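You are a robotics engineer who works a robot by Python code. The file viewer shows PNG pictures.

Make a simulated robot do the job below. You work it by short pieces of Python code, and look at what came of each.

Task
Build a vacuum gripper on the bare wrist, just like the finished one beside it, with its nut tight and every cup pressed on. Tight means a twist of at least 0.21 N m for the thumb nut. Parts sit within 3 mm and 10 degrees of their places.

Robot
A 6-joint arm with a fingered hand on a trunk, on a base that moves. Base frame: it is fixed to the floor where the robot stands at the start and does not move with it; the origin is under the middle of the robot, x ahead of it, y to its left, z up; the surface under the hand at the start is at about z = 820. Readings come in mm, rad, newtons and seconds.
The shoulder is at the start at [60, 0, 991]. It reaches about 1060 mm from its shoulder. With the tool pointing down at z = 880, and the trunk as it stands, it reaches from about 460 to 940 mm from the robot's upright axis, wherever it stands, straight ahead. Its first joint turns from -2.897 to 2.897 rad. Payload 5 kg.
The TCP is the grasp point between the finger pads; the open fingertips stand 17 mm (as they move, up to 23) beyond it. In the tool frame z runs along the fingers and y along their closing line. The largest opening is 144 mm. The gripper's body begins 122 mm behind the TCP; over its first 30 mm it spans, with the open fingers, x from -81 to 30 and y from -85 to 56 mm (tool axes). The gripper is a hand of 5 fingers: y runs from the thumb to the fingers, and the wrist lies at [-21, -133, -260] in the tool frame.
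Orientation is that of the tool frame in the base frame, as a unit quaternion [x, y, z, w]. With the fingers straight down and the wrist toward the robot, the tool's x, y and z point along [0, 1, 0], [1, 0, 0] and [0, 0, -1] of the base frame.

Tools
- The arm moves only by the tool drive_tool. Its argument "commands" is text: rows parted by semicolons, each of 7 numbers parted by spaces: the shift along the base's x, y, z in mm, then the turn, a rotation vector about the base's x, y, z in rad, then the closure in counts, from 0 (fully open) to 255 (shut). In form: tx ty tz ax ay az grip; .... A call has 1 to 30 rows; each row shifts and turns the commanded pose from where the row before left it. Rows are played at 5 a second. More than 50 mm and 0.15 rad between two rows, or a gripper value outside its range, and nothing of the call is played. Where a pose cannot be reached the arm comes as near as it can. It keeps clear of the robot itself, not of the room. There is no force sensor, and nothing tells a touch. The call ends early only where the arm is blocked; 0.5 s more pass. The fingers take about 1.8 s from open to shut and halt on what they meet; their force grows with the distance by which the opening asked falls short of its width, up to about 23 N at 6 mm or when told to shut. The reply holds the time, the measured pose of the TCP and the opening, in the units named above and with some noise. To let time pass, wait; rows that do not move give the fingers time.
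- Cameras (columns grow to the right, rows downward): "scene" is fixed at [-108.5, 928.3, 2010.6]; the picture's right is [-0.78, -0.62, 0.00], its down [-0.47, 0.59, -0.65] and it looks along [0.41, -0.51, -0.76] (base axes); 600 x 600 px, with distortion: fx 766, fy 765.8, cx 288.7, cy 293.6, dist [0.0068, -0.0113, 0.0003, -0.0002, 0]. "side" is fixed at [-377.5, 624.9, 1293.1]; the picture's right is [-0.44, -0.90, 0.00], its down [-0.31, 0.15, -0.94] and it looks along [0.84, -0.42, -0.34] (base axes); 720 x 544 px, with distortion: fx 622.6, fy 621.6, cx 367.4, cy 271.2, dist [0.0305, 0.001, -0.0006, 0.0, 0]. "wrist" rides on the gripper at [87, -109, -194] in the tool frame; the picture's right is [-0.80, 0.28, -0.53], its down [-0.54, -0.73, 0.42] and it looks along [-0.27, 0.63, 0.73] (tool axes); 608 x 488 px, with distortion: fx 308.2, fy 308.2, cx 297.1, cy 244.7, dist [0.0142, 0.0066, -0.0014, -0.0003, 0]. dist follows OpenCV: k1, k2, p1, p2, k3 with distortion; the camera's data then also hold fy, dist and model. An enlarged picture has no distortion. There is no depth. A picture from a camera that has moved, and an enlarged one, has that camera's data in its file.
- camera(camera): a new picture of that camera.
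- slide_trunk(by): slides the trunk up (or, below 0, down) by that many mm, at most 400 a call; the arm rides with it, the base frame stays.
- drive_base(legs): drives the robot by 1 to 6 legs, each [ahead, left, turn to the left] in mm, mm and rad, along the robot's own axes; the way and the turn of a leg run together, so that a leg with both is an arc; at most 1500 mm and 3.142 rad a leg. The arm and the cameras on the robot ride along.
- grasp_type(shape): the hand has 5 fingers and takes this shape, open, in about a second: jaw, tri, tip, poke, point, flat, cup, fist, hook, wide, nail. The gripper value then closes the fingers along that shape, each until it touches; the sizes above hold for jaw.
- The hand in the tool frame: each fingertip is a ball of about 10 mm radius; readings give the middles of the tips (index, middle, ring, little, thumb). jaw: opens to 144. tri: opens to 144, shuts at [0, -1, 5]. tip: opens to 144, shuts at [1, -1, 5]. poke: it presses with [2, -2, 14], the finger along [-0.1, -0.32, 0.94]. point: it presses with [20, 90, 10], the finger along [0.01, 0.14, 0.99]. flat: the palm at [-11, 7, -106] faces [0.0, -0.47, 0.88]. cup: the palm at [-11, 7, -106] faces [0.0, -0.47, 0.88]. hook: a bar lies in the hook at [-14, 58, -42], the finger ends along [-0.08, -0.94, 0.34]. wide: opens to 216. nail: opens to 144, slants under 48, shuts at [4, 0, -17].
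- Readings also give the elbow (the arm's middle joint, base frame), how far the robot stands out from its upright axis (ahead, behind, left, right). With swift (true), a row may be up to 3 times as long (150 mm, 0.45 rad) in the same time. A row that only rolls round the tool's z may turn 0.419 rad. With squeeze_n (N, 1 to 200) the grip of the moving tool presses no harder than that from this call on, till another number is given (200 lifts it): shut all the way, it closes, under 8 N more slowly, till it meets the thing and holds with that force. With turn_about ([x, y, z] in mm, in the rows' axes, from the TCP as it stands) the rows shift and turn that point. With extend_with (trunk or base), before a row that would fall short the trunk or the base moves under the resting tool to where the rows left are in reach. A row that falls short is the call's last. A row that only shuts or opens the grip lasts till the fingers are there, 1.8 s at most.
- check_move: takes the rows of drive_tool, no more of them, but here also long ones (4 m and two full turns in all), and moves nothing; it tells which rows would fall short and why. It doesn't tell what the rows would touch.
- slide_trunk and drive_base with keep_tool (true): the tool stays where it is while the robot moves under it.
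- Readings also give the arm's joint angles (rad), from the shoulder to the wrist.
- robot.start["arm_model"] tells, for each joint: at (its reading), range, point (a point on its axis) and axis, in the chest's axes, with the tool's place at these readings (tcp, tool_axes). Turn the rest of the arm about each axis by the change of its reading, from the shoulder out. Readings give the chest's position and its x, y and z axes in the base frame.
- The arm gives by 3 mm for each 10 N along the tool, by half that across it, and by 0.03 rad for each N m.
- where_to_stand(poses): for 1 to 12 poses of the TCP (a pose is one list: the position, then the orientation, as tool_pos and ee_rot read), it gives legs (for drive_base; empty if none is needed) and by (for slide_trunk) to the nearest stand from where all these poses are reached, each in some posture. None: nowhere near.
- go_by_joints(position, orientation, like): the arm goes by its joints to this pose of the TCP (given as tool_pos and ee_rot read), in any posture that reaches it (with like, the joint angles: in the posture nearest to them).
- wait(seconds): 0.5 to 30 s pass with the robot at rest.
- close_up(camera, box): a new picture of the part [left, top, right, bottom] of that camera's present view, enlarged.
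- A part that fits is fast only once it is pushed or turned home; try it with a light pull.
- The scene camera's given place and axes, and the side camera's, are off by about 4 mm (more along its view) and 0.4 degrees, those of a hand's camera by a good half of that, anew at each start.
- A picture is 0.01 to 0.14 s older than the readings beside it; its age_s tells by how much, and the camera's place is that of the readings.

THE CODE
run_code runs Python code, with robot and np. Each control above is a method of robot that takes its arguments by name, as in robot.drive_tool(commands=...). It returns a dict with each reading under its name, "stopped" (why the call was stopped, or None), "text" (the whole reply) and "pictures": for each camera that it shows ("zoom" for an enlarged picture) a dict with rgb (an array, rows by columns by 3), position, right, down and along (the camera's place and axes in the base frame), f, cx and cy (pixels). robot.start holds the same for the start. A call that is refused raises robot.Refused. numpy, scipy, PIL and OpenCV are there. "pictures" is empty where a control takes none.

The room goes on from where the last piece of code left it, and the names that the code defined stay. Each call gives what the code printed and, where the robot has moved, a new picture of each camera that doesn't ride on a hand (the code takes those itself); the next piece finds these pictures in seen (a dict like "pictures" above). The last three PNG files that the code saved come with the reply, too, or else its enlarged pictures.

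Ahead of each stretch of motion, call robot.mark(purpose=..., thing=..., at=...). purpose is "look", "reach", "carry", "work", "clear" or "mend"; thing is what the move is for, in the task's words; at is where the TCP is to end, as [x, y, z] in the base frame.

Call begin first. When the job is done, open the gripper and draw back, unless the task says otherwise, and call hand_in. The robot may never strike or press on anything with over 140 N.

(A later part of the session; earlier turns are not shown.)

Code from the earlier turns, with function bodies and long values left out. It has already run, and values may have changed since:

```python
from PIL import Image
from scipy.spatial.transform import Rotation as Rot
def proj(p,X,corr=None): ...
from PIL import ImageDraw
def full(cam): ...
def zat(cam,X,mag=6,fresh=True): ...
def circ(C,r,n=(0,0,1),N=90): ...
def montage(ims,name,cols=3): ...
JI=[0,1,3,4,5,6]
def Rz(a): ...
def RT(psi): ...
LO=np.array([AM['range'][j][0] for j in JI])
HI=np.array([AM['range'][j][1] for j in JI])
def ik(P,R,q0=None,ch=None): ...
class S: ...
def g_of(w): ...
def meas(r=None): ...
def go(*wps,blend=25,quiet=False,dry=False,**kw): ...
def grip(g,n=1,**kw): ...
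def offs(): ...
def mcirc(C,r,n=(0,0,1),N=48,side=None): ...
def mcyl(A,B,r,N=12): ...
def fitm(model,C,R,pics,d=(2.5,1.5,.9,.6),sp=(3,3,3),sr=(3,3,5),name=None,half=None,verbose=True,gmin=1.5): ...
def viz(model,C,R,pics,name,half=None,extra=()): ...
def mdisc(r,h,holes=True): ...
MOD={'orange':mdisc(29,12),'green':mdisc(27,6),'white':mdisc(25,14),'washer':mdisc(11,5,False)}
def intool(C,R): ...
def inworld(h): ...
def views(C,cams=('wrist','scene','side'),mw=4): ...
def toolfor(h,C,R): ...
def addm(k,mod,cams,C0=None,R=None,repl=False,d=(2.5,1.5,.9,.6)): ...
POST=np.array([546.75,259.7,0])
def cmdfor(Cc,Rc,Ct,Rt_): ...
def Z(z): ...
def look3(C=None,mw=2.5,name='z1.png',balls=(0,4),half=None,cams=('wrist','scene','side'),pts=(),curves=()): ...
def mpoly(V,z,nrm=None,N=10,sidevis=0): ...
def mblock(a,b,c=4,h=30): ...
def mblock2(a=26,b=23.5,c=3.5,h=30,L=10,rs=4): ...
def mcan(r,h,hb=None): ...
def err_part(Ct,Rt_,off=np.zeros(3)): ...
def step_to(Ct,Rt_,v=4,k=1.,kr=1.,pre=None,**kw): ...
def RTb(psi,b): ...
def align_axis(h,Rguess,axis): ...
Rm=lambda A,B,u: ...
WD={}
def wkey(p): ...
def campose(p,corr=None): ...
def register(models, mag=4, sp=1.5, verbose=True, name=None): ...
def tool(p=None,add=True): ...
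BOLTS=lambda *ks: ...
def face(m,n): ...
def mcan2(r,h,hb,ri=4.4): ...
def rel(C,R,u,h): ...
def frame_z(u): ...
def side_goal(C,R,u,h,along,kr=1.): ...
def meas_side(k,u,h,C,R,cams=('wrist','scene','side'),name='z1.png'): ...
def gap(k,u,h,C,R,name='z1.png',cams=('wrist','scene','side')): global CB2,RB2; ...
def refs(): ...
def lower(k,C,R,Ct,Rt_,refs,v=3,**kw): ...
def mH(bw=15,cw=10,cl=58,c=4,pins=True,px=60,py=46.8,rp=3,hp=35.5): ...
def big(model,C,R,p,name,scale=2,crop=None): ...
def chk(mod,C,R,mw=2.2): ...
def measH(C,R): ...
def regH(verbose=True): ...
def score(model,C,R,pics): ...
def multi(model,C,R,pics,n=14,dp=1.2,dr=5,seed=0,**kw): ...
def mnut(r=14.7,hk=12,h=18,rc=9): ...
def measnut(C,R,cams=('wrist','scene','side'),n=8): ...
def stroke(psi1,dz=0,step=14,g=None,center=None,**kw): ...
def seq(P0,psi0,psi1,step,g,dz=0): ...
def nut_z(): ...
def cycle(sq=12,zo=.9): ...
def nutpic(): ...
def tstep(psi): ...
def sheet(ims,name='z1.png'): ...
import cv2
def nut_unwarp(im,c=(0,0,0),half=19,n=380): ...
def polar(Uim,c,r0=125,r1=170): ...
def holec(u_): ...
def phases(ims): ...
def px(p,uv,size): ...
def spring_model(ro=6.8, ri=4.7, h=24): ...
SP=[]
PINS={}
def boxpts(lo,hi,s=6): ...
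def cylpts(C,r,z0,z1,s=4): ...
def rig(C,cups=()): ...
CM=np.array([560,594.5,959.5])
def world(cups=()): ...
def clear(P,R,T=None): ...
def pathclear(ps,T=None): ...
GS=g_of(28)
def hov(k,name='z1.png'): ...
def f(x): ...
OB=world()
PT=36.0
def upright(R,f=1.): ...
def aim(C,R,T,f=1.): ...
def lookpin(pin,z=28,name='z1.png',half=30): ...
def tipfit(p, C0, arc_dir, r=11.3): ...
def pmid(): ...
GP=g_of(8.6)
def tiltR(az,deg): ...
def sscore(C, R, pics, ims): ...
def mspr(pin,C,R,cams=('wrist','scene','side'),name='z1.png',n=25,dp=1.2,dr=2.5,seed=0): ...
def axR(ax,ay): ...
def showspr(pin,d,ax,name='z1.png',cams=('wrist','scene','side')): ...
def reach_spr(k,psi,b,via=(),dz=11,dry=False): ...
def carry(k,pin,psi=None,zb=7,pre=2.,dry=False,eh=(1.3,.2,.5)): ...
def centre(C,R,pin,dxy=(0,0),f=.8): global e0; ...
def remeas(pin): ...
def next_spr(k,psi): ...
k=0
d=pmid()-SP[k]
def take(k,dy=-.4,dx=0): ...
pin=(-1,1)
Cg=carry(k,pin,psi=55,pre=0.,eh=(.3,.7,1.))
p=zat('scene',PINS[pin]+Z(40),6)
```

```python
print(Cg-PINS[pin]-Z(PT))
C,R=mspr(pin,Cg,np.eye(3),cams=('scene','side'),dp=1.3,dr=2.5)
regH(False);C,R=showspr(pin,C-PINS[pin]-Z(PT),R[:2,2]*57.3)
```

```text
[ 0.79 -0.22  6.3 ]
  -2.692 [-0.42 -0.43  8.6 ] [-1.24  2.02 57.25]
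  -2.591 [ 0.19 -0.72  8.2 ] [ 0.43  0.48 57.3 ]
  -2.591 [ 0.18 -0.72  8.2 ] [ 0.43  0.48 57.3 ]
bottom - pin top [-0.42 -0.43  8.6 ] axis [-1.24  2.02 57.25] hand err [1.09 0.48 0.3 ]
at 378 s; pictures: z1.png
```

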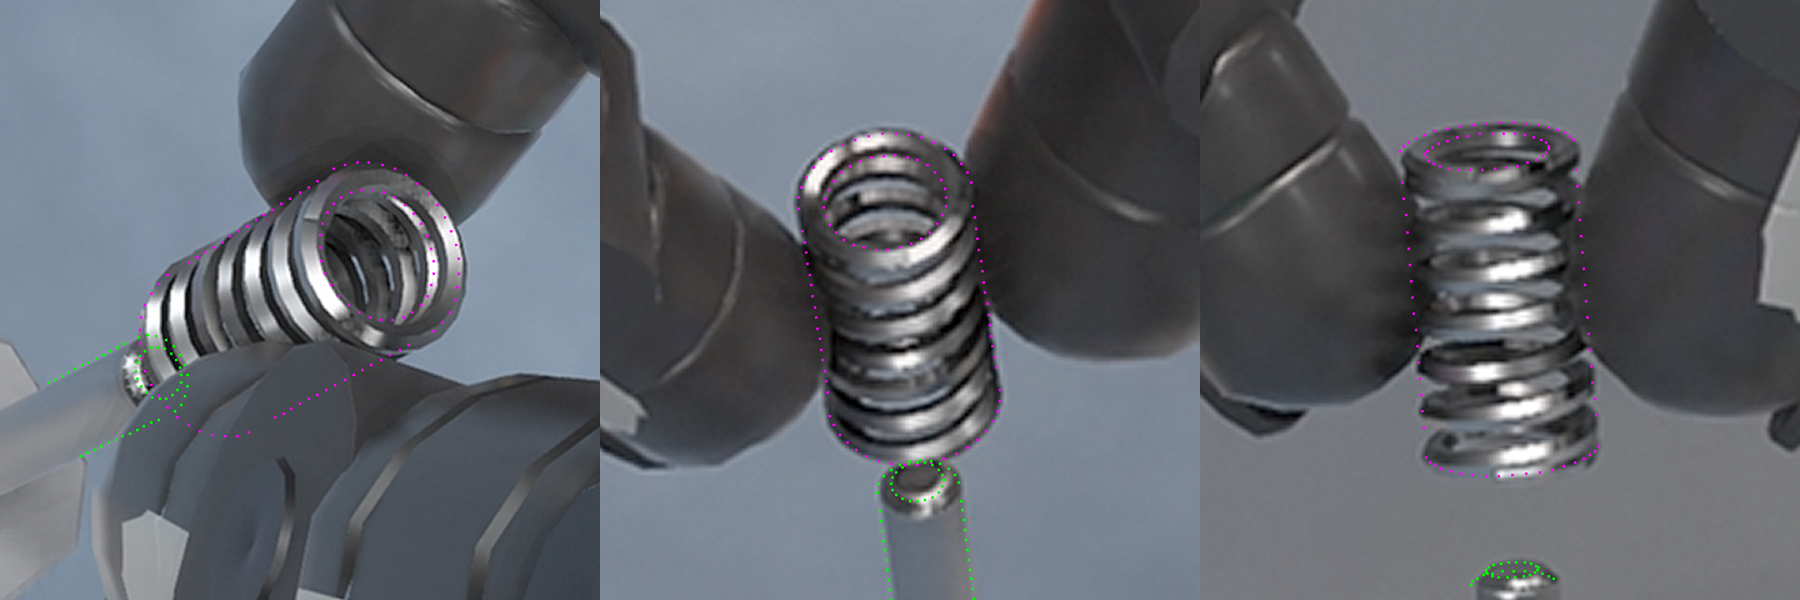

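```python
centre(C,R,pin,(-.2,-.1))
```

```text
[ 0.22  0.33 -6.6 ]
t 378.6 pos [ 563.5  334.7 1016.2] err [1.36 1.34 1.2 ] roterr(deg) [-0.33  0.1   0.31] w 11.3 stopped None
at 379 s; pictures: scene, side
```

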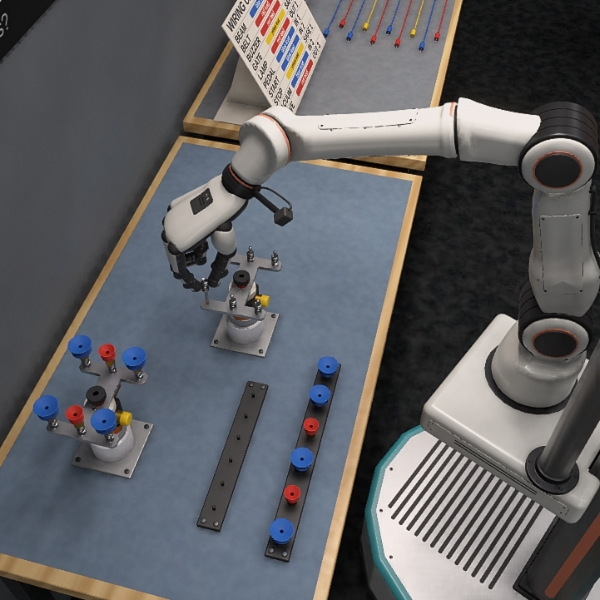

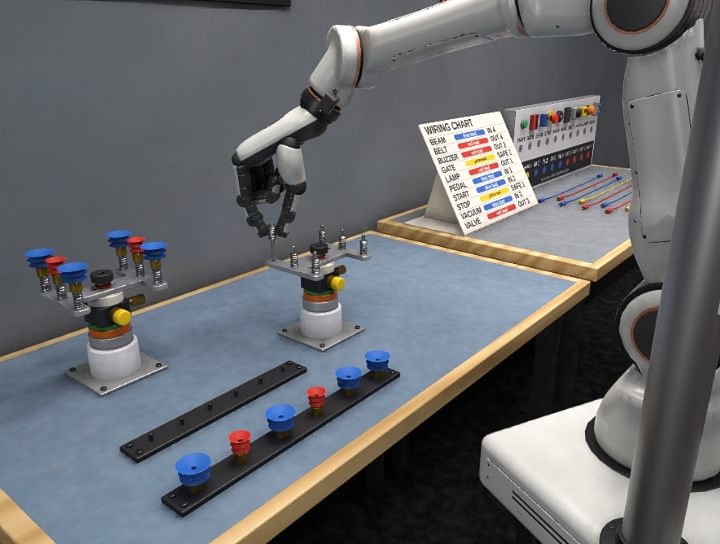

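```python
C,R=remeas(pin)
a=robot.close_up(camera='side',box=[155,400,315,520])['pictures']['zoom']
b=robot.close_up(camera='scene',box=[240,440,360,560])['pictures']['zoom']
Image.fromarray(a['rgb']).resize((1280,960)).save('z2.png');Image.fromarray(b['rgb']).resize((960,960)).save('z3.png')
```

```text
-2.635 [ 0.3  -0.22  2.62] [-1.29  2.01 57.25]
  -2.634 [ 0.28 -0.21  2.62] [-1.24  1.98 57.25]
  -2.633 [ 0.32 -0.09  2.64] [-1.39  1.73 57.26]
bottom - pin top [ 0.3  -0.22  2.62] axis [-1.29  2.01 57.25] hand err [1.36 1.34 1.2 ]
at 379 s; pictures: z1.png, z2.png, z3.png
```

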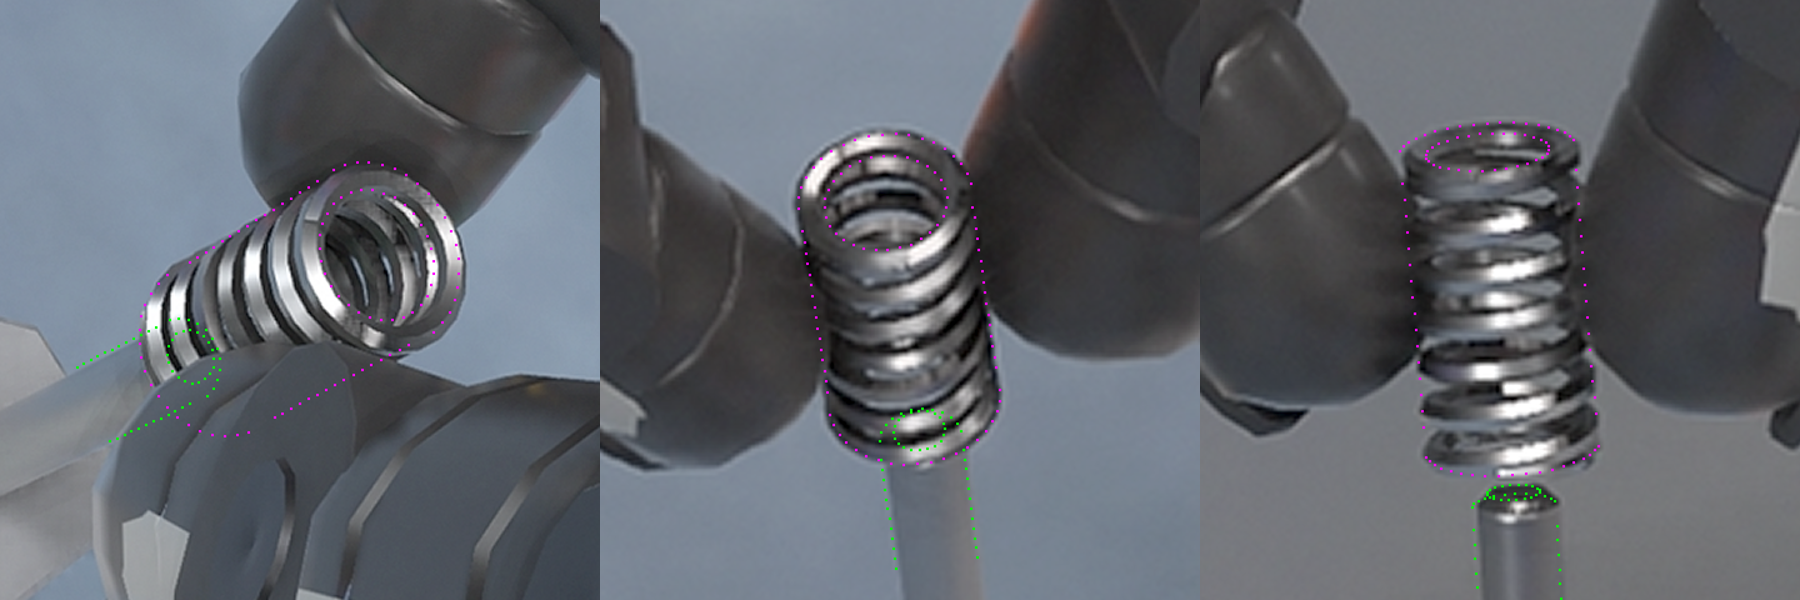

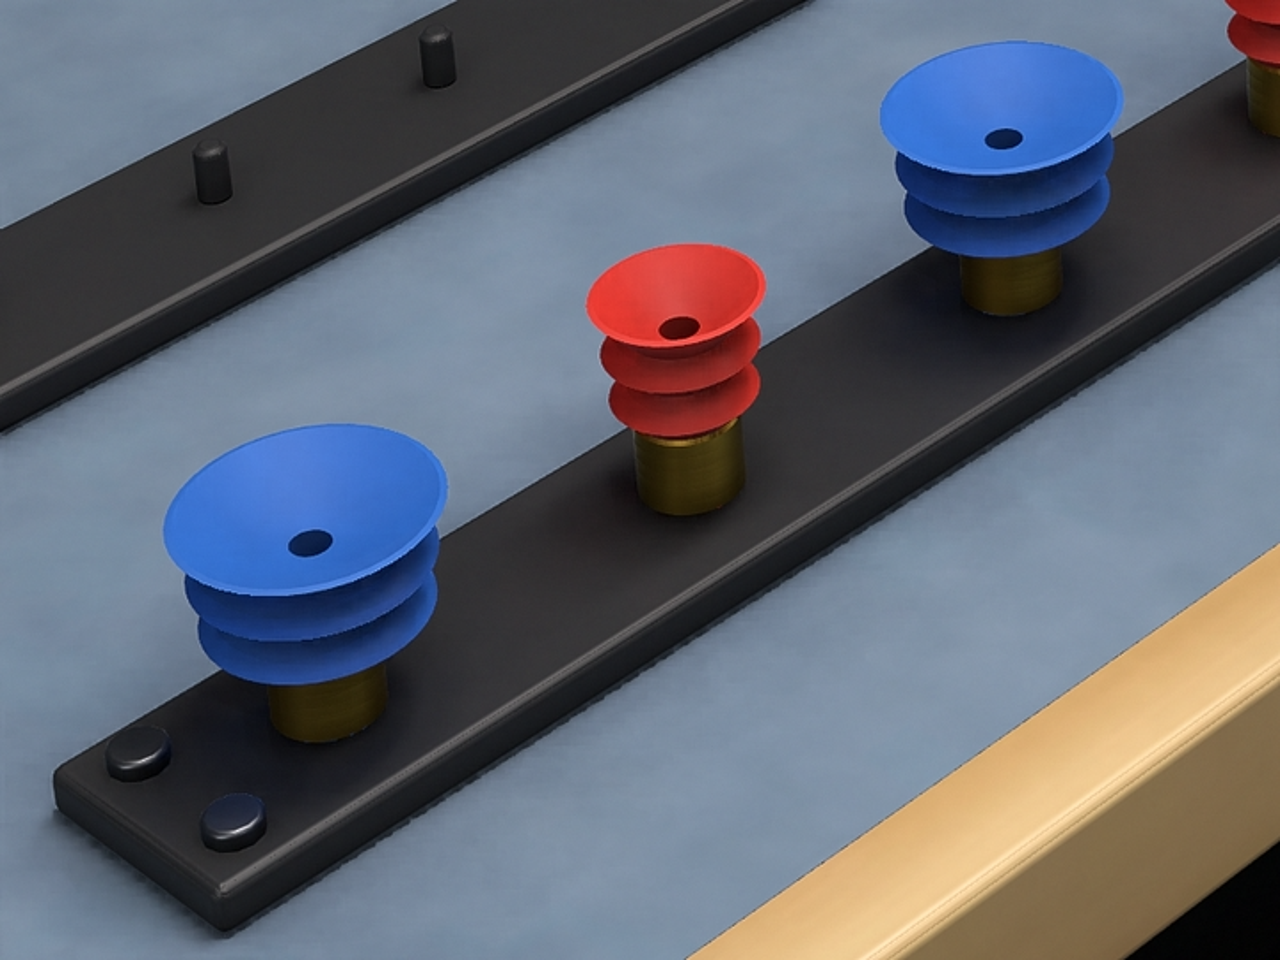

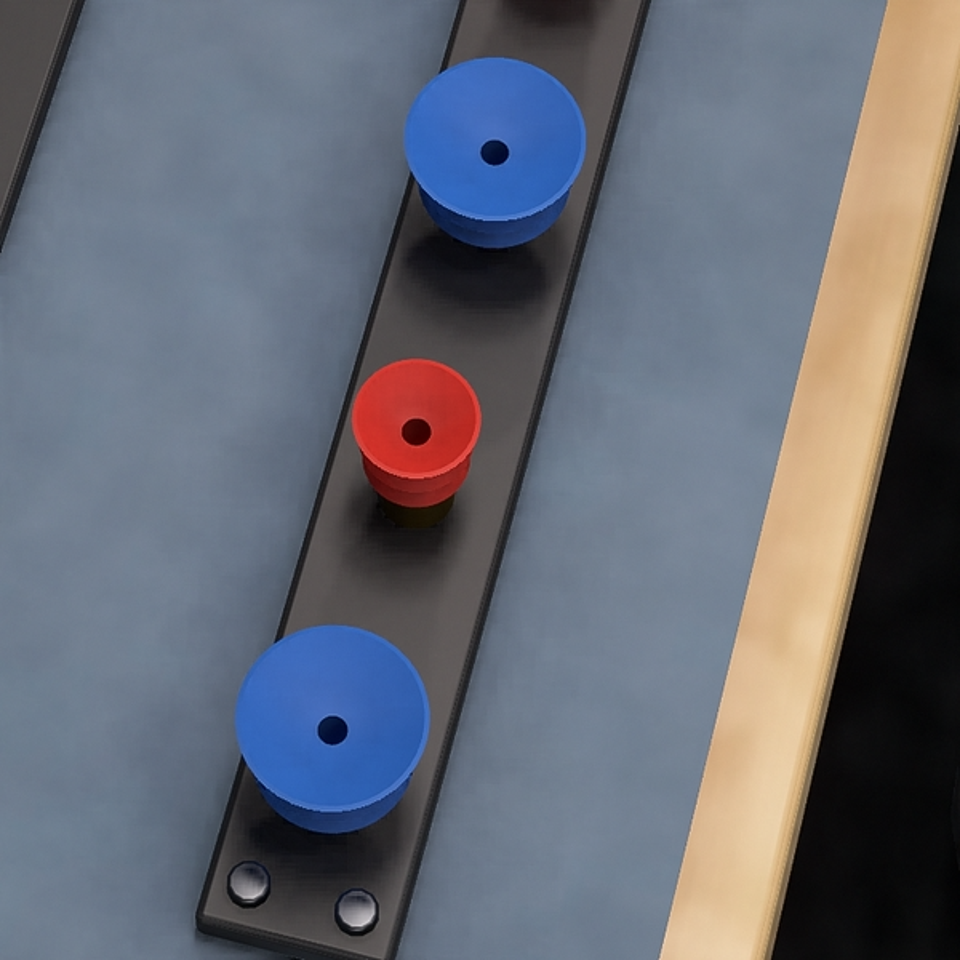

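```python
go((S.P+np.array([-.3,0,-13]),None,None,6));print(S.last['fingertips'][0],S.last['fingertips'][4]);lookpin(pin,28)
```

```text
t 379.7 pos [ 562.   334.3 1003.5] err [0.16 0.94 1.5 ] roterr(deg) [-0.25 -0.04  0.31] w 11.3 stopped None
[1.3, 14.1, 5.4] [-0.1, -14.0, 4.2]
at 380 s; pictures: scene, side, z1.png
```

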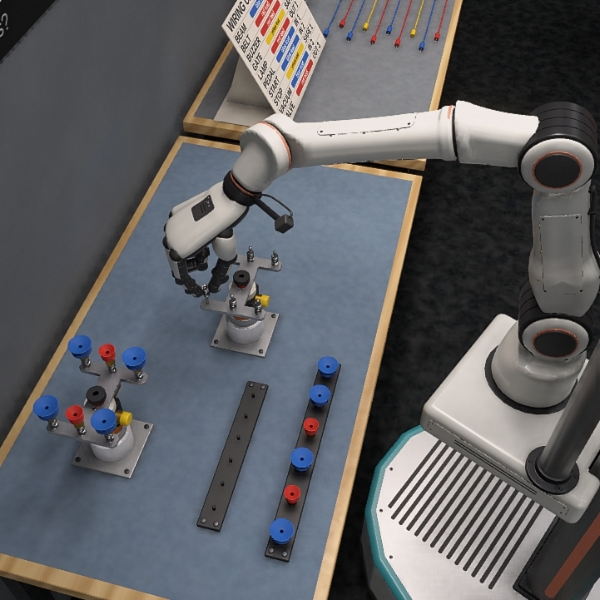

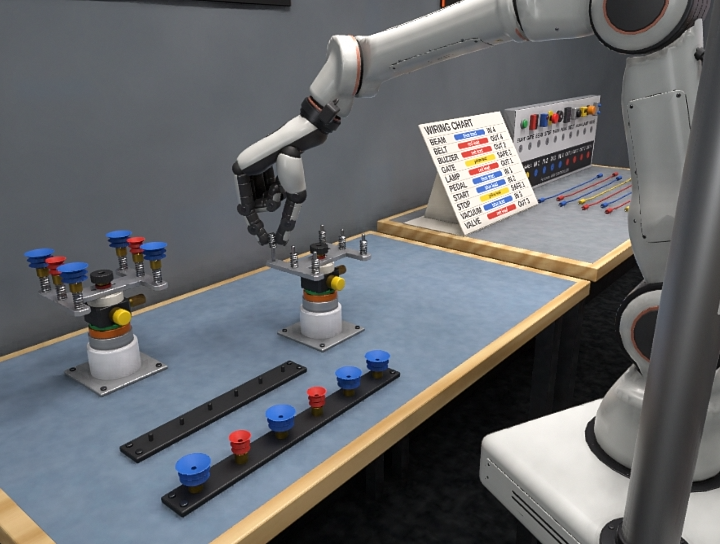

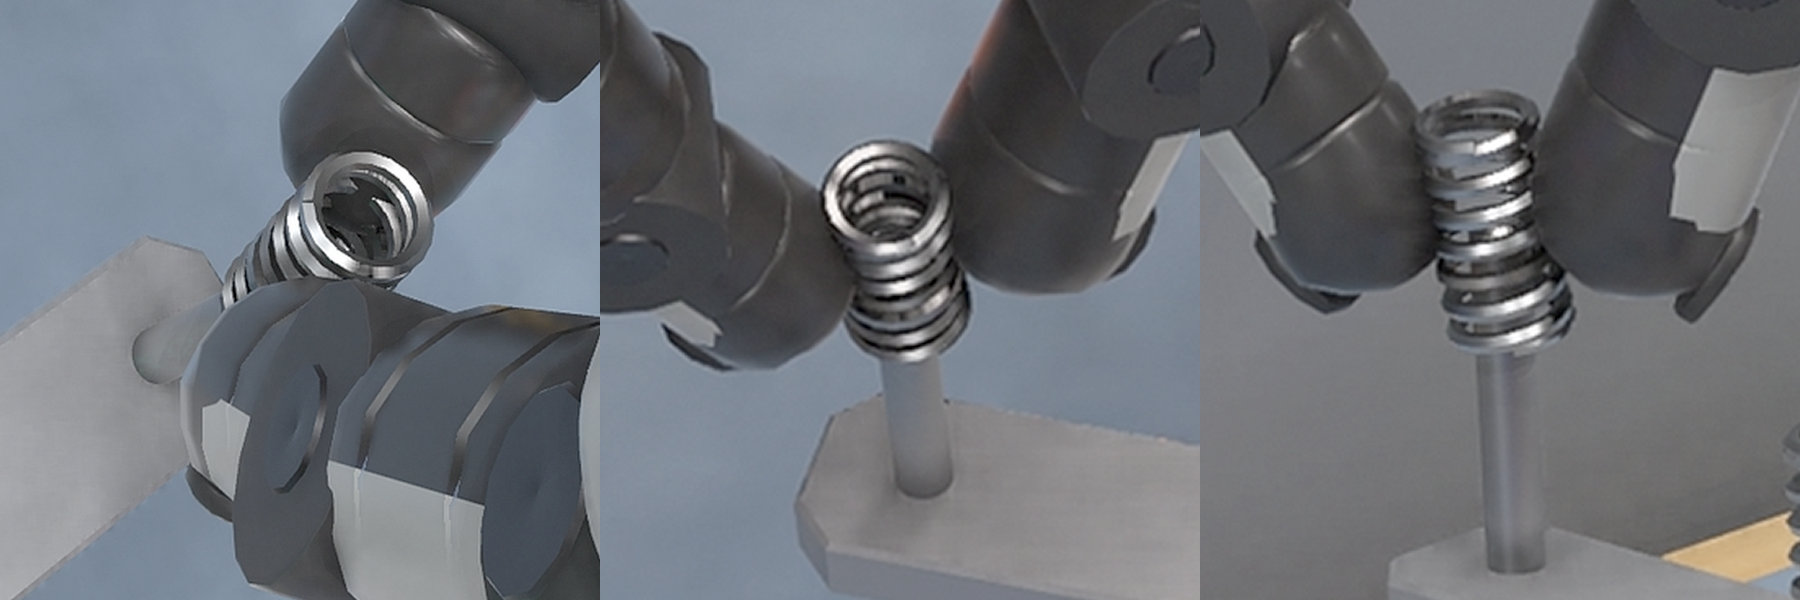

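```python
CU0=[(222.0,543.3),(248.2,484.1),(275.2,424.4),(301.7,365.7),(328,306),(355,247)];COL='brbrbb'
def fitring(C,r,pics,side=None,d=(1.5,1,.6),fixxy=False):
    # centre and radius of one level circle
    C=np.array(C,float)
    best=None
    for rr in np.arange(r-1,r+1.01,.25):
        m=[mcirc((0,0,0),rr,N=72,side=side)]
        C2,R2=fitm(m,C,np.eye(3),pics,d=d,sp=(.01,.01,2) if fixxy else (2,2,2),sr=(.01,.01,.01),verbose=False);s=score(m,C2,R2,pics)
        if best is None or s>best[0]: best=(s,C2,rr)
    return best[1],best[2]
for i in(0,1):
    X=np.array([*CU0[i],850.]);pics=views(X,('scene','side'))
    Ct,rt=fitring([*CU0[i],863.],20 if COL[i]=='b' else 13,pics);print('rim',Ct,rt)
    Ch,rh=fitring([*CU0[i],855.5],3,pics);print('hole',Ch,rh)
    # profile picture: the plane through the axis, square to the side camera
    p=pics[1];v=Ct-campose(p)[1];u=np.cross(v,[0,0,1.]);u/=np.linalg.norm(u)
    gx,gz=np.meshgrid(np.linspace(-25,25,800),np.linspace(875,815,960))
    uv=proj(p,np.array([Ct[0],Ct[1],0])+np.outer(gx.ravel(),u)+np.outer(gz.ravel(),[0,0,1]))
    im=Image.fromarray(cv2.remap(p['rgb'],uv[:,0].reshape(gx.shape).astype('f4'),uv[:,1].reshape(gx.shape).astype('f4'),cv2.INTER_CUBIC)).point(lambda v:int(255*(v/255)**.7));D=ImageDraw.Draw(im)
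    for z in range(820,875,5): y=(875-z)*16;D.line([0,y,800,y],fill=(255,255,0),width=1);D.text((2,y-11),str(z),fill=(255,255,255))
    for x in range(-20,21,5): D.line([400+x*16,0,400+x*16,12],fill=(255,255,0))
    im.save('z%d.png'%(i+1))
```

```text
rim [221.68 543.37 861.62] 19.0
hole [221.68 543.37 855.65] 3.0
rim [248.35 484.15 861.64] 13.0
hole [248.3  484.2  855.73] 2.75
at 380 s; pictures: z1.png, z2.png
```

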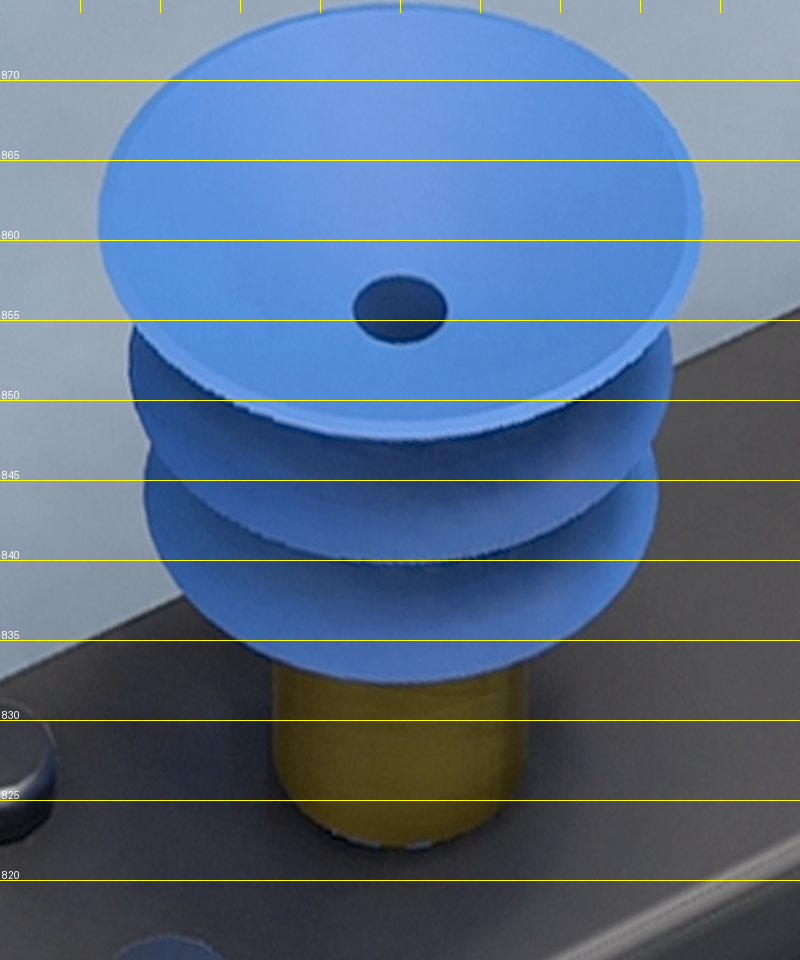

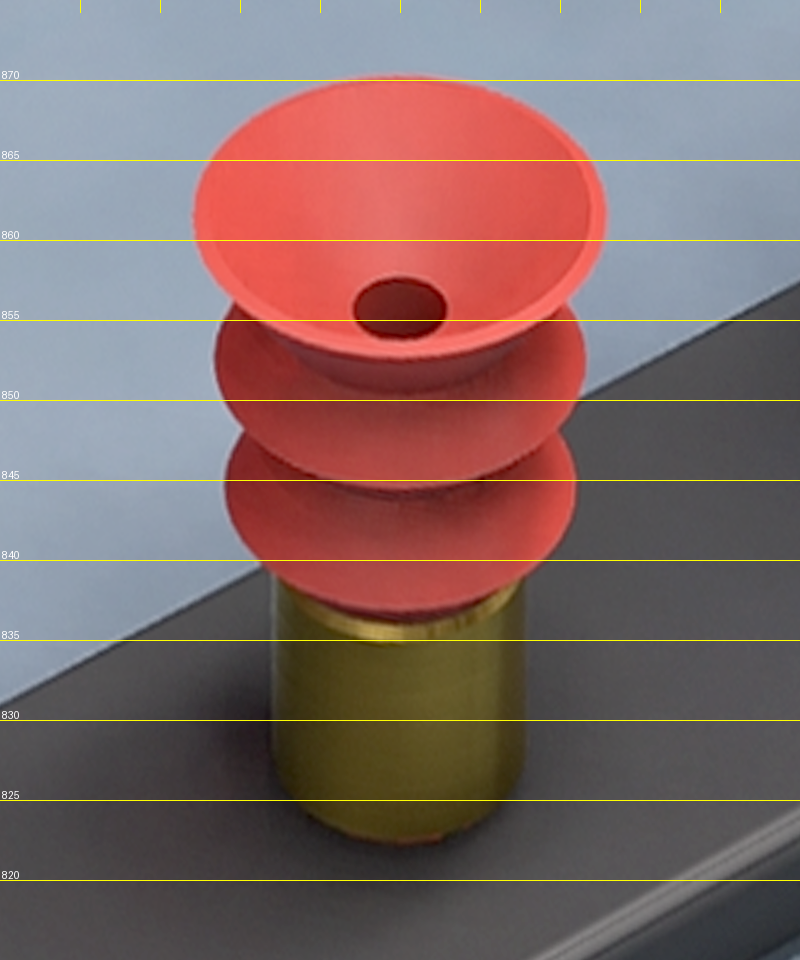

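```python
def cup_model(r):
    return [mcirc((0,0,34),r,N=72),mcirc((0,0,28),3,N=16),mcirc((0,0,25),.9*r,N=56,side=1),mcirc((0,0,17),.85*r,N=56,side=1),mcyl((0,0,1),(0,0,8),8,6),mcirc((0,0,.4),7.9,N=28,side=1)]
MOD['b']=cup_model(19);MOD['r']=cup_model(13)
CU=[];ims=[]
for i in range(6):
    C=np.array([*CU0[i],827.6]);pics=views(C+Z(18),('scene','side'))
    C,R=fitm(MOD[COL[i]],C,np.eye(3),pics,d=(2,1.2,.8,.5),sp=(2,2,1),sr=(2,2,.01));CU.append(C)
    ims+=[j.resize((320,320)) for j in viz(MOD[COL[i]],C,R,pics,None,28)]
montage(ims,'z1.png',4)
print('--- model');ims=[];MC={}
pm=zat('scene',CM+Z(40),4);Image.fromarray(pm['rgb']).save('z3.png')
for kk in PINS:
    c='b' if kk[1] else 'r'
    C=CM+Rz(-65.7)@np.array([60*kk[0],47*kk[1],24]);pics=views(C+Z(18),('scene','side'))
    C,R=fitm([MOD[c][0]],C,np.eye(3),pics,d=(5,3,2,1.2,.8,.5),sp=(4,4,4),sr=(.01,.01,.01),verbose=False)
    C,R=fitm(MOD[c][:1]+MOD[c][2:],C,np.eye(3),pics,d=(1.2,.8,.5),sp=(2,2,1),sr=(2,2,.01));MC[kk]=C
    ims+=[j.resize((320,320)) for j in viz(MOD[c],C,R,pics,None,28)]
montage(ims,'z2.png',4)
```

```text
fit [221.67 543.39 827.63] yaw 0.00 axis [ 0.01 -0.08 57.3 ] moved [-0.33  0.09  0.03  0.08  0.01  0.  ] [(149, 0.05), (167, 0.04)]
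fit [248.41 484.21 827.59] yaw -0.00 axis [-0.07 -0.15 57.3 ] moved [ 0.21  0.11 -0.01  0.15 -0.07  0.  ] [(162, 0.04), (167, 0.05)]
fit [275.01 425.   827.74] yaw -0.00 axis [-0.08 -0.06 57.3 ] moved [-0.19  0.6   0.14  0.06 -0.08  0.  ] [(156, 0.05), (168, 0.05)]
fit [301.7  365.82 827.67] yaw -0.00 axis [-0.02 -0.16 57.3 ] moved [-0.    0.12  0.07  0.16 -0.02  0.  ] [(164, 0.03), (168, 0.05)]
fit [328.45 306.62 827.76] yaw -0.00 axis [-0.13 -0.08 57.3 ] moved [ 0.45  0.62  0.16  0.08 -0.13  0.  ] [(160, 0.05), (167, 0.06)]
fit [355.1  247.43 827.77] yaw -0.00 axis [-0.09 -0.08 57.3 ] moved [ 0.1   0.43  0.17  0.08 -0.09  0.  ] [(166, 0.06), (167, 0.06)]
--- model
fit [542.05 520.51 984.83] yaw -0.00 axis [-0.09 -0.02 57.3 ] moved [ 0.1  -0.01 -0.01  0.02 -0.09  0.  ] [(146, 0.05), (152, 0.05)]
fit [584.75 539.8  984.99] yaw 0.00 axis [-0.15  0.01 57.3 ] moved [ 0.13 -0.03 -0.01 -0.01 -0.15  0.  ] [(150, 0.06), (142, 0.04)]
fit [627.6  559.13 984.97] yaw -0.00 axis [-0.09 -0.11 57.3 ] moved [ 0.1   0.05 -0.02  0.11 -0.09  0.  ] [(147, 0.05), (144, 0.05)]
fit [492.73 629.86 984.76] yaw -0.00 axis [-0.09 -0.04 57.3 ] moved [ 0.09  0.02 -0.01  0.04 -0.09  0.  ] [(146, 0.07), (151, 0.04)]
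fit [535.6  649.08 984.87] yaw 0.00 axis [-0.15  0.07 57.3 ] moved [ 0.13 -0.06 -0.02 -0.07 -0.15 -0.  ] [(148, 0.05), (132, 0.05)]
fit [578.37 668.39 984.94] yaw -0.00 axis [-0.06 -0.03 57.3 ] moved [ 0.09 -0.01 -0.02  0.03 -0.06 -0.  ] [(146, 0.06), (140, 0.04)]
at 380 s; pictures: z1.png, z3.png, z2.png
```

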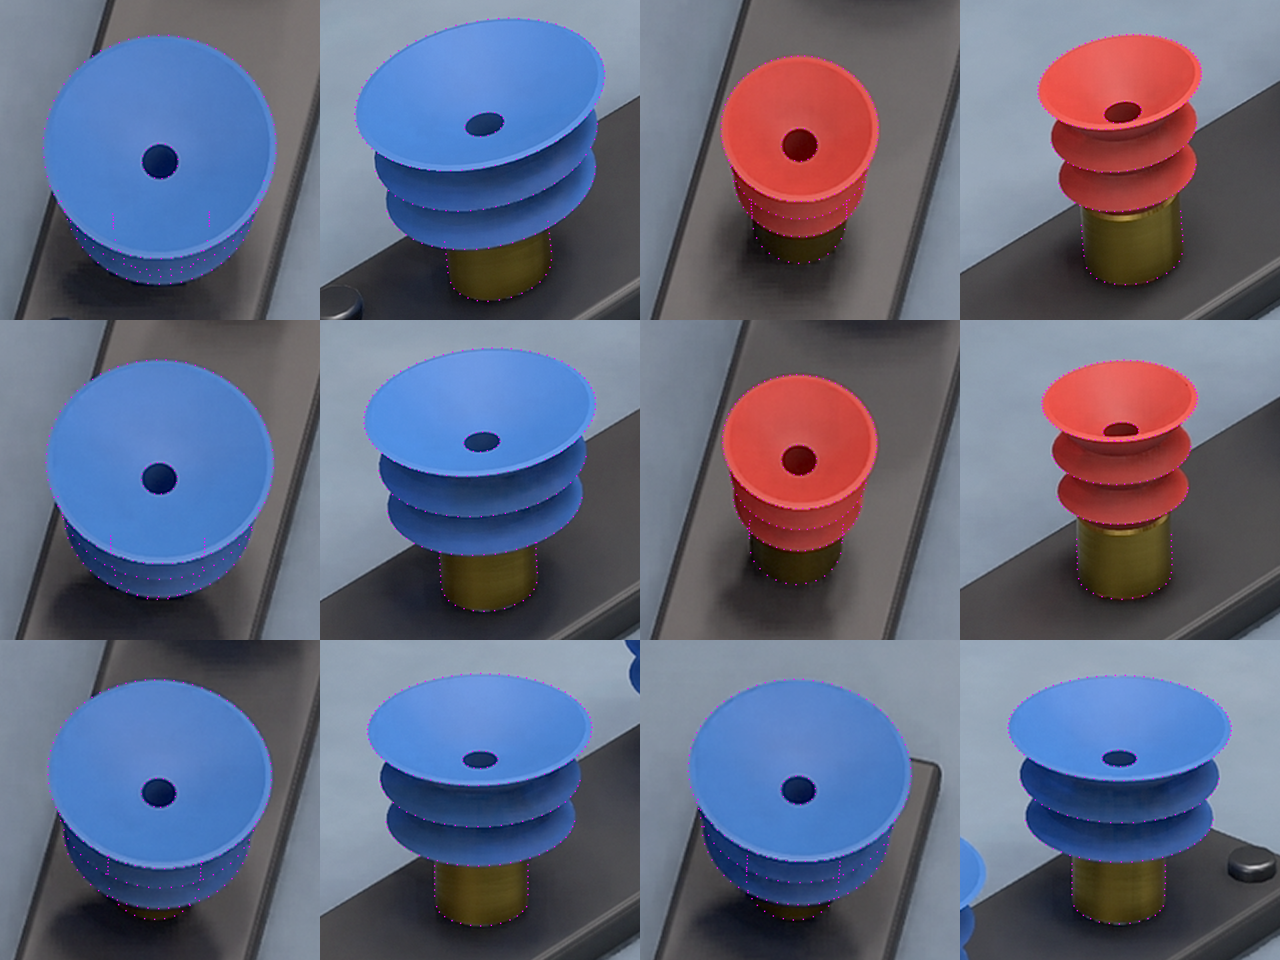

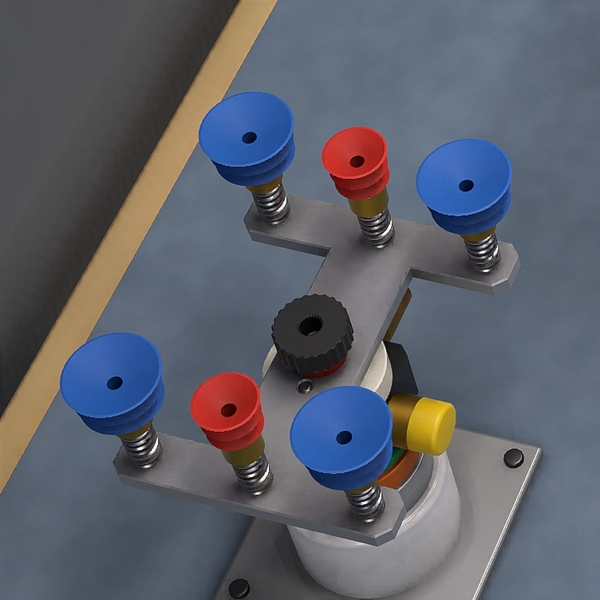

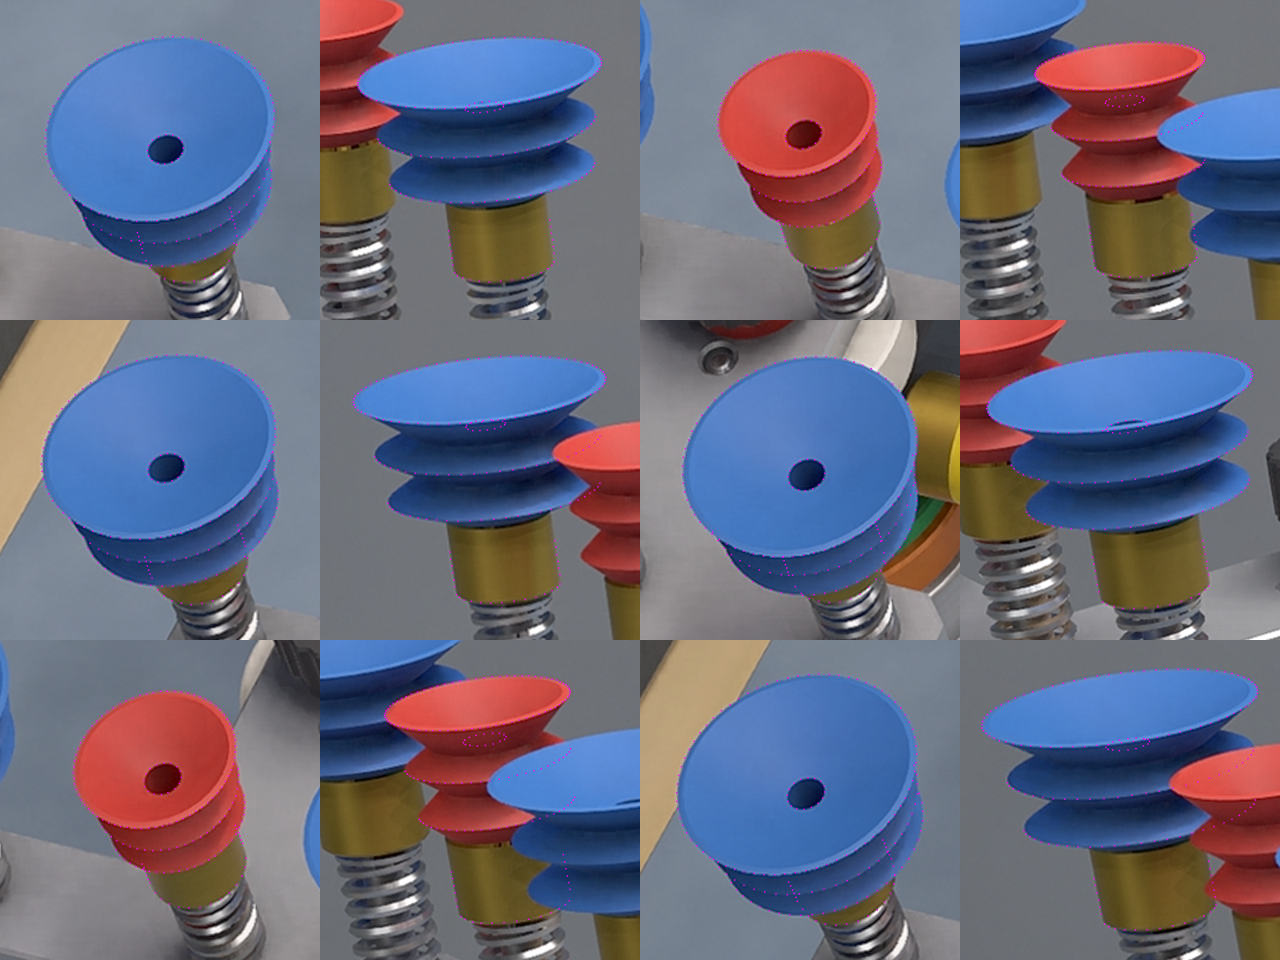

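```python
print(LO,HI,JI)
q0=np.array(S.last['joint angles']);ch=np.array(S.last['chest position'])
def reachq(P,R,q=None):
    # follow a straight path from a seed pose to keep the posture
    q=q0.copy() if q is None else q;Pa,Ra=S.P,S.R;rv=Rot.from_matrix(R@Ra.T).as_rotvec()
    for u in np.linspace(0,1,13)[1:]:
        q,e=ik(Pa+(P-Pa)*u+Z(60*np.sin(np.pi*u)),Rot.from_rotvec(rv*u).as_matrix()@Ra,q,ch)
    return q,e,min((q[JI]-LO).min(),(HI-q[JI]).min())
for i in range(6):
    print('cup',i,COL[i])
    for psi in(25,40,55,70,85,100,115,130):
        q,e,m=reachq(CU[i]+Z(26),RT(psi));print('   ',psi,'err %.1f margin %.2f'%(e,m),q,'clear',round(clear(CU[i]+Z(26),RT(psi))))
```

```text
[-2.86 -1.47  0.03 -2.86 -2.86 -3.  ] [2.86 2.06 2.57 2.86 2.86 3.  ] [0, 1, 3, 4, 5, 6]
cup 0 b
    25 err 0.0 margin 0.58 [-1.47  0.22  0.    1.99 -1.08  0.89  1.38] clear 192
    40 err 0.0 margin 0.51 [-1.41  0.17  0.    2.06 -1.    0.65  1.19] clear 175
    55 err 0.0 margin 0.46 [-1.33  0.13  0.    2.1  -0.76  0.42  0.82] clear 161
    70 err 0.0 margin 0.46 [-1.25  0.13  0.    2.11 -0.14  0.3   0.01] clear 158
    85 err 0.0 margin 0.49 [-1.17  0.16  0.    2.07  0.48  0.4  -0.9 ] clear 166
    100 err 0.0 margin 0.56 [-1.11  0.21  0.    2.01  0.64  0.61 -1.41] clear 170
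    115 err 0.0 margin 0.65 [-1.07  0.28  0.    1.91  0.61  0.84 -1.74] clear 158
    130 err 0.0 margin 0.77 [-1.04  0.36  0.    1.8   0.51  1.07 -1.99] clear 142
cup 1 r
    25 err 0.0 margin 0.41 [-1.39  0.09  0.    2.16 -1.09  0.8   1.38] clear 183
    40 err 0.0 margin 0.35 [-1.32  0.03  0.    2.22 -0.99  0.56  1.16] clear 176
    55 err 0.0 margin 0.32 [-1.23  0.01  0.    2.25 -0.66  0.35  0.68] clear 164
    70 err 0.0 margin 0.32 [-1.14  0.01  0.    2.24  0.14  0.28 -0.35] clear 158
    85 err 0.0 margin 0.37 [-1.05  0.05  0.    2.2   0.63  0.44 -1.16] clear 159
    100 err 0.0 margin 0.44 [-0.99  0.11  0.    2.13  0.69  0.67 -1.59] clear 127
    115 err 0.0 margin 0.53 [-0.95  0.19  0.    2.03  0.62  0.89 -1.88] clear 103
    130 err 0.0 margin 0.65 [-0.94  0.27  0.    1.92  0.5   1.12 -2.12] clear 111
cup 2 b
    25 err 0.0 margin 0.26 [-1.28 -0.05  0.    2.31 -1.08  0.72  1.35] clear 121
    40 err 0.0 margin 0.21 [-1.2  -0.09  0.    2.36 -0.93  0.48  1.05] clear 136
    55 err 0.0 margin 0.19 [-1.1  -0.11  0.    2.38 -0.41  0.29  0.36] clear 145
    70 err 0.0 margin 0.21 [-1.   -0.09  0.    2.36  0.43  0.32 -0.76] clear 139
    85 err 0.0 margin 0.26 [-0.91 -0.04  0.    2.3   0.71  0.52 -1.4 ] clear 120
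    100 err 0.0 margin 0.34 [-0.85  0.03  0.    2.22  0.69  0.75 -1.75] clear 105
    115 err 0.0 margin 0.44 [-0.82  0.12  0.    2.12  0.59  0.97 -2.02] clear 66
    130 err 0.0 margin 0.55 [-0.81  0.2   0.    2.01  0.46  1.18 -2.24] clear 58
cup 3 r
    25 err 0.0 margin 0.13 [-1.15 -0.18  0.    2.44 -1.04  0.62  1.25] clear 66
    40 err 0.0 margin 0.09 [-1.04 -0.22  0.    2.48 -0.77  0.39  0.82] clear 74
    55 err 0.0 margin 0.09 [-0.93 -0.22  0.    2.48  0.01  0.27 -0.18] clear 89
    70 err 0.0 margin 0.13 [-0.82 -0.18  0.    2.44  0.63  0.41 -1.13] clear 93
    85 err 0.0 margin 0.19 [-0.74 -0.11  0.    2.38  0.73  0.64 -1.61] clear 86
    100 err 0.0 margin 0.28 [-0.69 -0.03  0.    2.29  0.66  0.86 -1.91] clear 67
    115 err 0.0 margin 0.38 [-0.67  0.06  0.    2.19  0.54  1.07 -2.16] clear 58
    130 err 0.0 margin 0.49 [-0.68  0.15  0.    2.08  0.41  1.26 -2.37] clear 42
cup 4 b
    25 err 0.0 margin 0.02 [-0.97 -0.3   0.    2.54 -0.93  0.51  1.06] clear 47
    40 err 0.0 margin 0.00 [-0.85 -0.32  0.    2.56 -0.42  0.32  0.37] clear 29
    55 err 0.0 margin 0.02 [-0.72 -0.3   0.    2.54  0.42  0.34 -0.76] clear 33
    70 err 0.0 margin 0.07 [-0.62 -0.23  0.    2.49  0.7   0.55 -1.43] clear 48
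    85 err 0.0 margin 0.15 [-0.55 -0.15  0.    2.42  0.7   0.77 -1.8 ] clear 54
    100 err 0.0 margin 0.24 [-0.52 -0.06  0.    2.32  0.6   0.98 -2.07] clear 50
    115 err 0.0 margin 0.35 [-0.51  0.04  0.    2.22  0.47  1.17 -2.3 ] clear 38
    130 err 0.0 margin 0.45 [-0.53  0.12  0.    2.11  0.33  1.35 -2.5 ] clear 19
cup 5 b
    25 err 10.1 margin 0.00 [-0.75 -0.35  0.    2.57 -0.62  0.46  0.61] clear 45
    40 err 9.3 margin 0.00 [-0.61 -0.35  0.    2.57  0.07  0.38 -0.33] clear 26
    55 err 1.7 margin 0.00 [-0.49 -0.33  0.    2.57  0.61  0.49 -1.2 ] clear 14
    70 err 0.0 margin 0.06 [-0.4  -0.25  0.    2.51  0.7   0.7  -1.68] clear 12
    85 err 0.0 margin 0.15 [-0.35 -0.16  0.    2.42  0.64  0.92 -1.99] clear 22
    100 err 0.0 margin 0.24 [-0.34 -0.06  0.    2.32  0.52  1.11 -2.23] clear 34
    115 err 0.0 margin 0.35 [-0.35  0.03  0.    2.22  0.39  1.28 -2.44] clear 35
    130 err 0.0 margin 0.36 [-0.38  0.12  0.    2.12  0.24  1.44 -2.64] clear 27
at 380 s; pictures: none, as the robot has not moved
```

```python
DONE=[]
GC={'r':g_of(42),'b':g_of(54)};HG=21.
OFF=np.array([1.0,-1.,1.5])
def tipclear(ps,T=None):
    return round(min(min((T or OB).query(p+r@np.array([0,s*(10+72*(1-g/255)),6.]))[0] for s in(-1,1)) for p,r,g in ps)-11,1)
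def reach_cup(i,psi,up=36,zt=1035,dz=24,dry=False,skip=2,g0=None):
    R=RT(psi);G=CU[i]+Z(HG)-R@np.array([.3,0,5.5])-OFF;g=GC[COL[i]]
    mid=np.array([*(G[:2]+.2*(S.P-G)[:2]),zt-5.])
    wps=[(S.P+Z(up),None,g0,20),(mid,R,g,48),(G+Z(75),R,g,48),(G+Z(dz),None,g,22)]
    ps=go(*wps,dry=True,blend=45);c1,c2=pathclear(ps[skip:]),tipclear(ps[skip:]);print('clear',c1,c2)
    if not dry and c1>12 and c2>10:
        robot.mark(purpose='reach',thing='red cup' if COL[i]=='r' else 'blue cup',at=[float(v) for v in G]);go(*wps,blend=45)
    return ps
robot.mark(purpose='clear',thing='spring',at=[float(v) for v in S.P+Z(35)])
grip(GS,1,quiet=True)
i=3;ps=reach_cup(i,70)
```

```text
{'n': 12, 'err': 0.0, 'jump': np.float64(0.13), 'margin': np.float64(0.15), 'q': array([-0.83, -0.22,  0.  ,  2.41,  0.5 ,  0.48, -1.02])}
clear 77.1 23.9
t 384.3 pos [301.6 366.6 877.9] err [ 0.62 -0.12  1.23] roterr(deg) [-0.11  0.02  0.08] w 43.9 stopped None
at 384 s; pictures: scene, side
```

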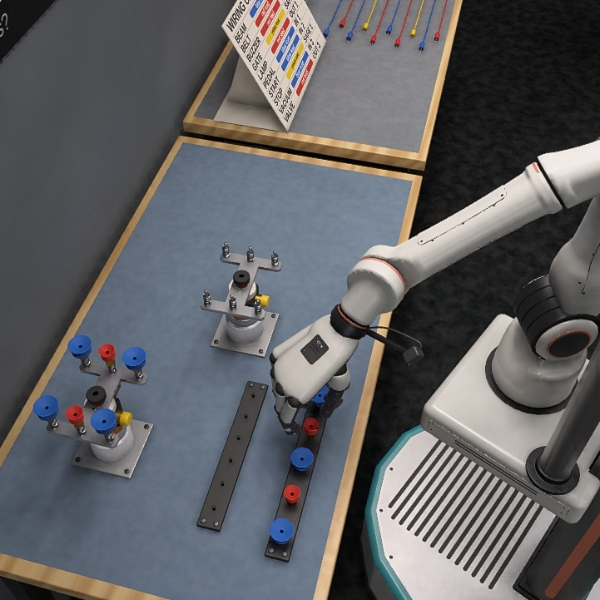

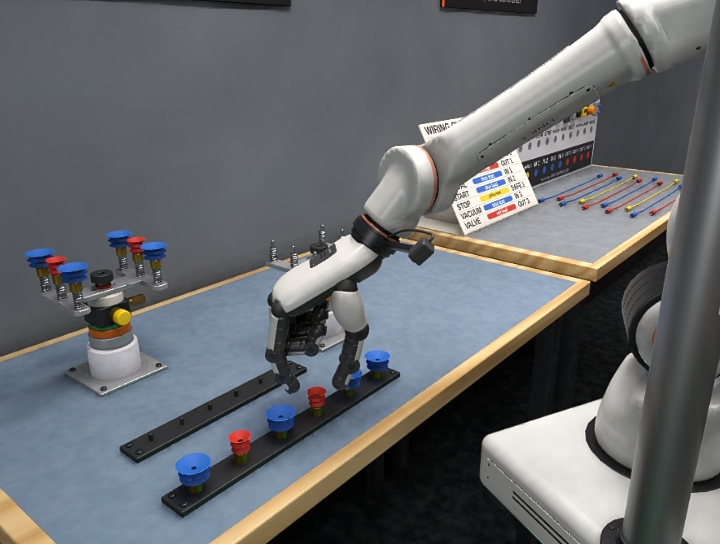

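```python
def hovc(i,name='z1.png'):
    p0=full('wrist');WD.pop(wkey(p0),None);m=MOD[COL[i]]
    pw=zat('wrist',CU[i]+Z(22),4,fresh=False)
    C,R=fitm(m[:3],CU[i],np.eye(3),[pw],sr=(.1,.1,.01),sp=(3,3,1.5),d=(4,3,2,1.2,.8,.5),verbose=False)
    WD[wkey(p0)]=CU[i]-C
    d=pmid()-CU[i];print('seen shift',C-CU[i],'reading',meas()[0]-S.P,S.last['fingertips'][0],S.last['fingertips'][4],'pinch',d,'y %.2f x %.2f'%(d@S.R[:,1],d@S.R[:,0]))
    look3(CU[i]+Z(30),3,name,half=50,curves=[circ(CU[i]+Z(34),19 if COL[i]=='b' else 13,(0,0,1),60)])
hovc(i)
p=zat('scene',POST+Z(975),5);p2=zat('side',POST+Z(965),6);montage([Image.fromarray(p['rgb']),Image.fromarray(p2['rgb'])],'z2.png')
```

```text
seen shift [-1.57  0.93 -1.21] reading [ 0.62 -0.12  1.23] [-0.8, 31.0, 5.3] [-0.5, -31.8, 3.9] pinch [ 1.05 -0.56 45.8 ] y -0.17 x -1.18
at 384 s; pictures: z1.png, z2.png
```

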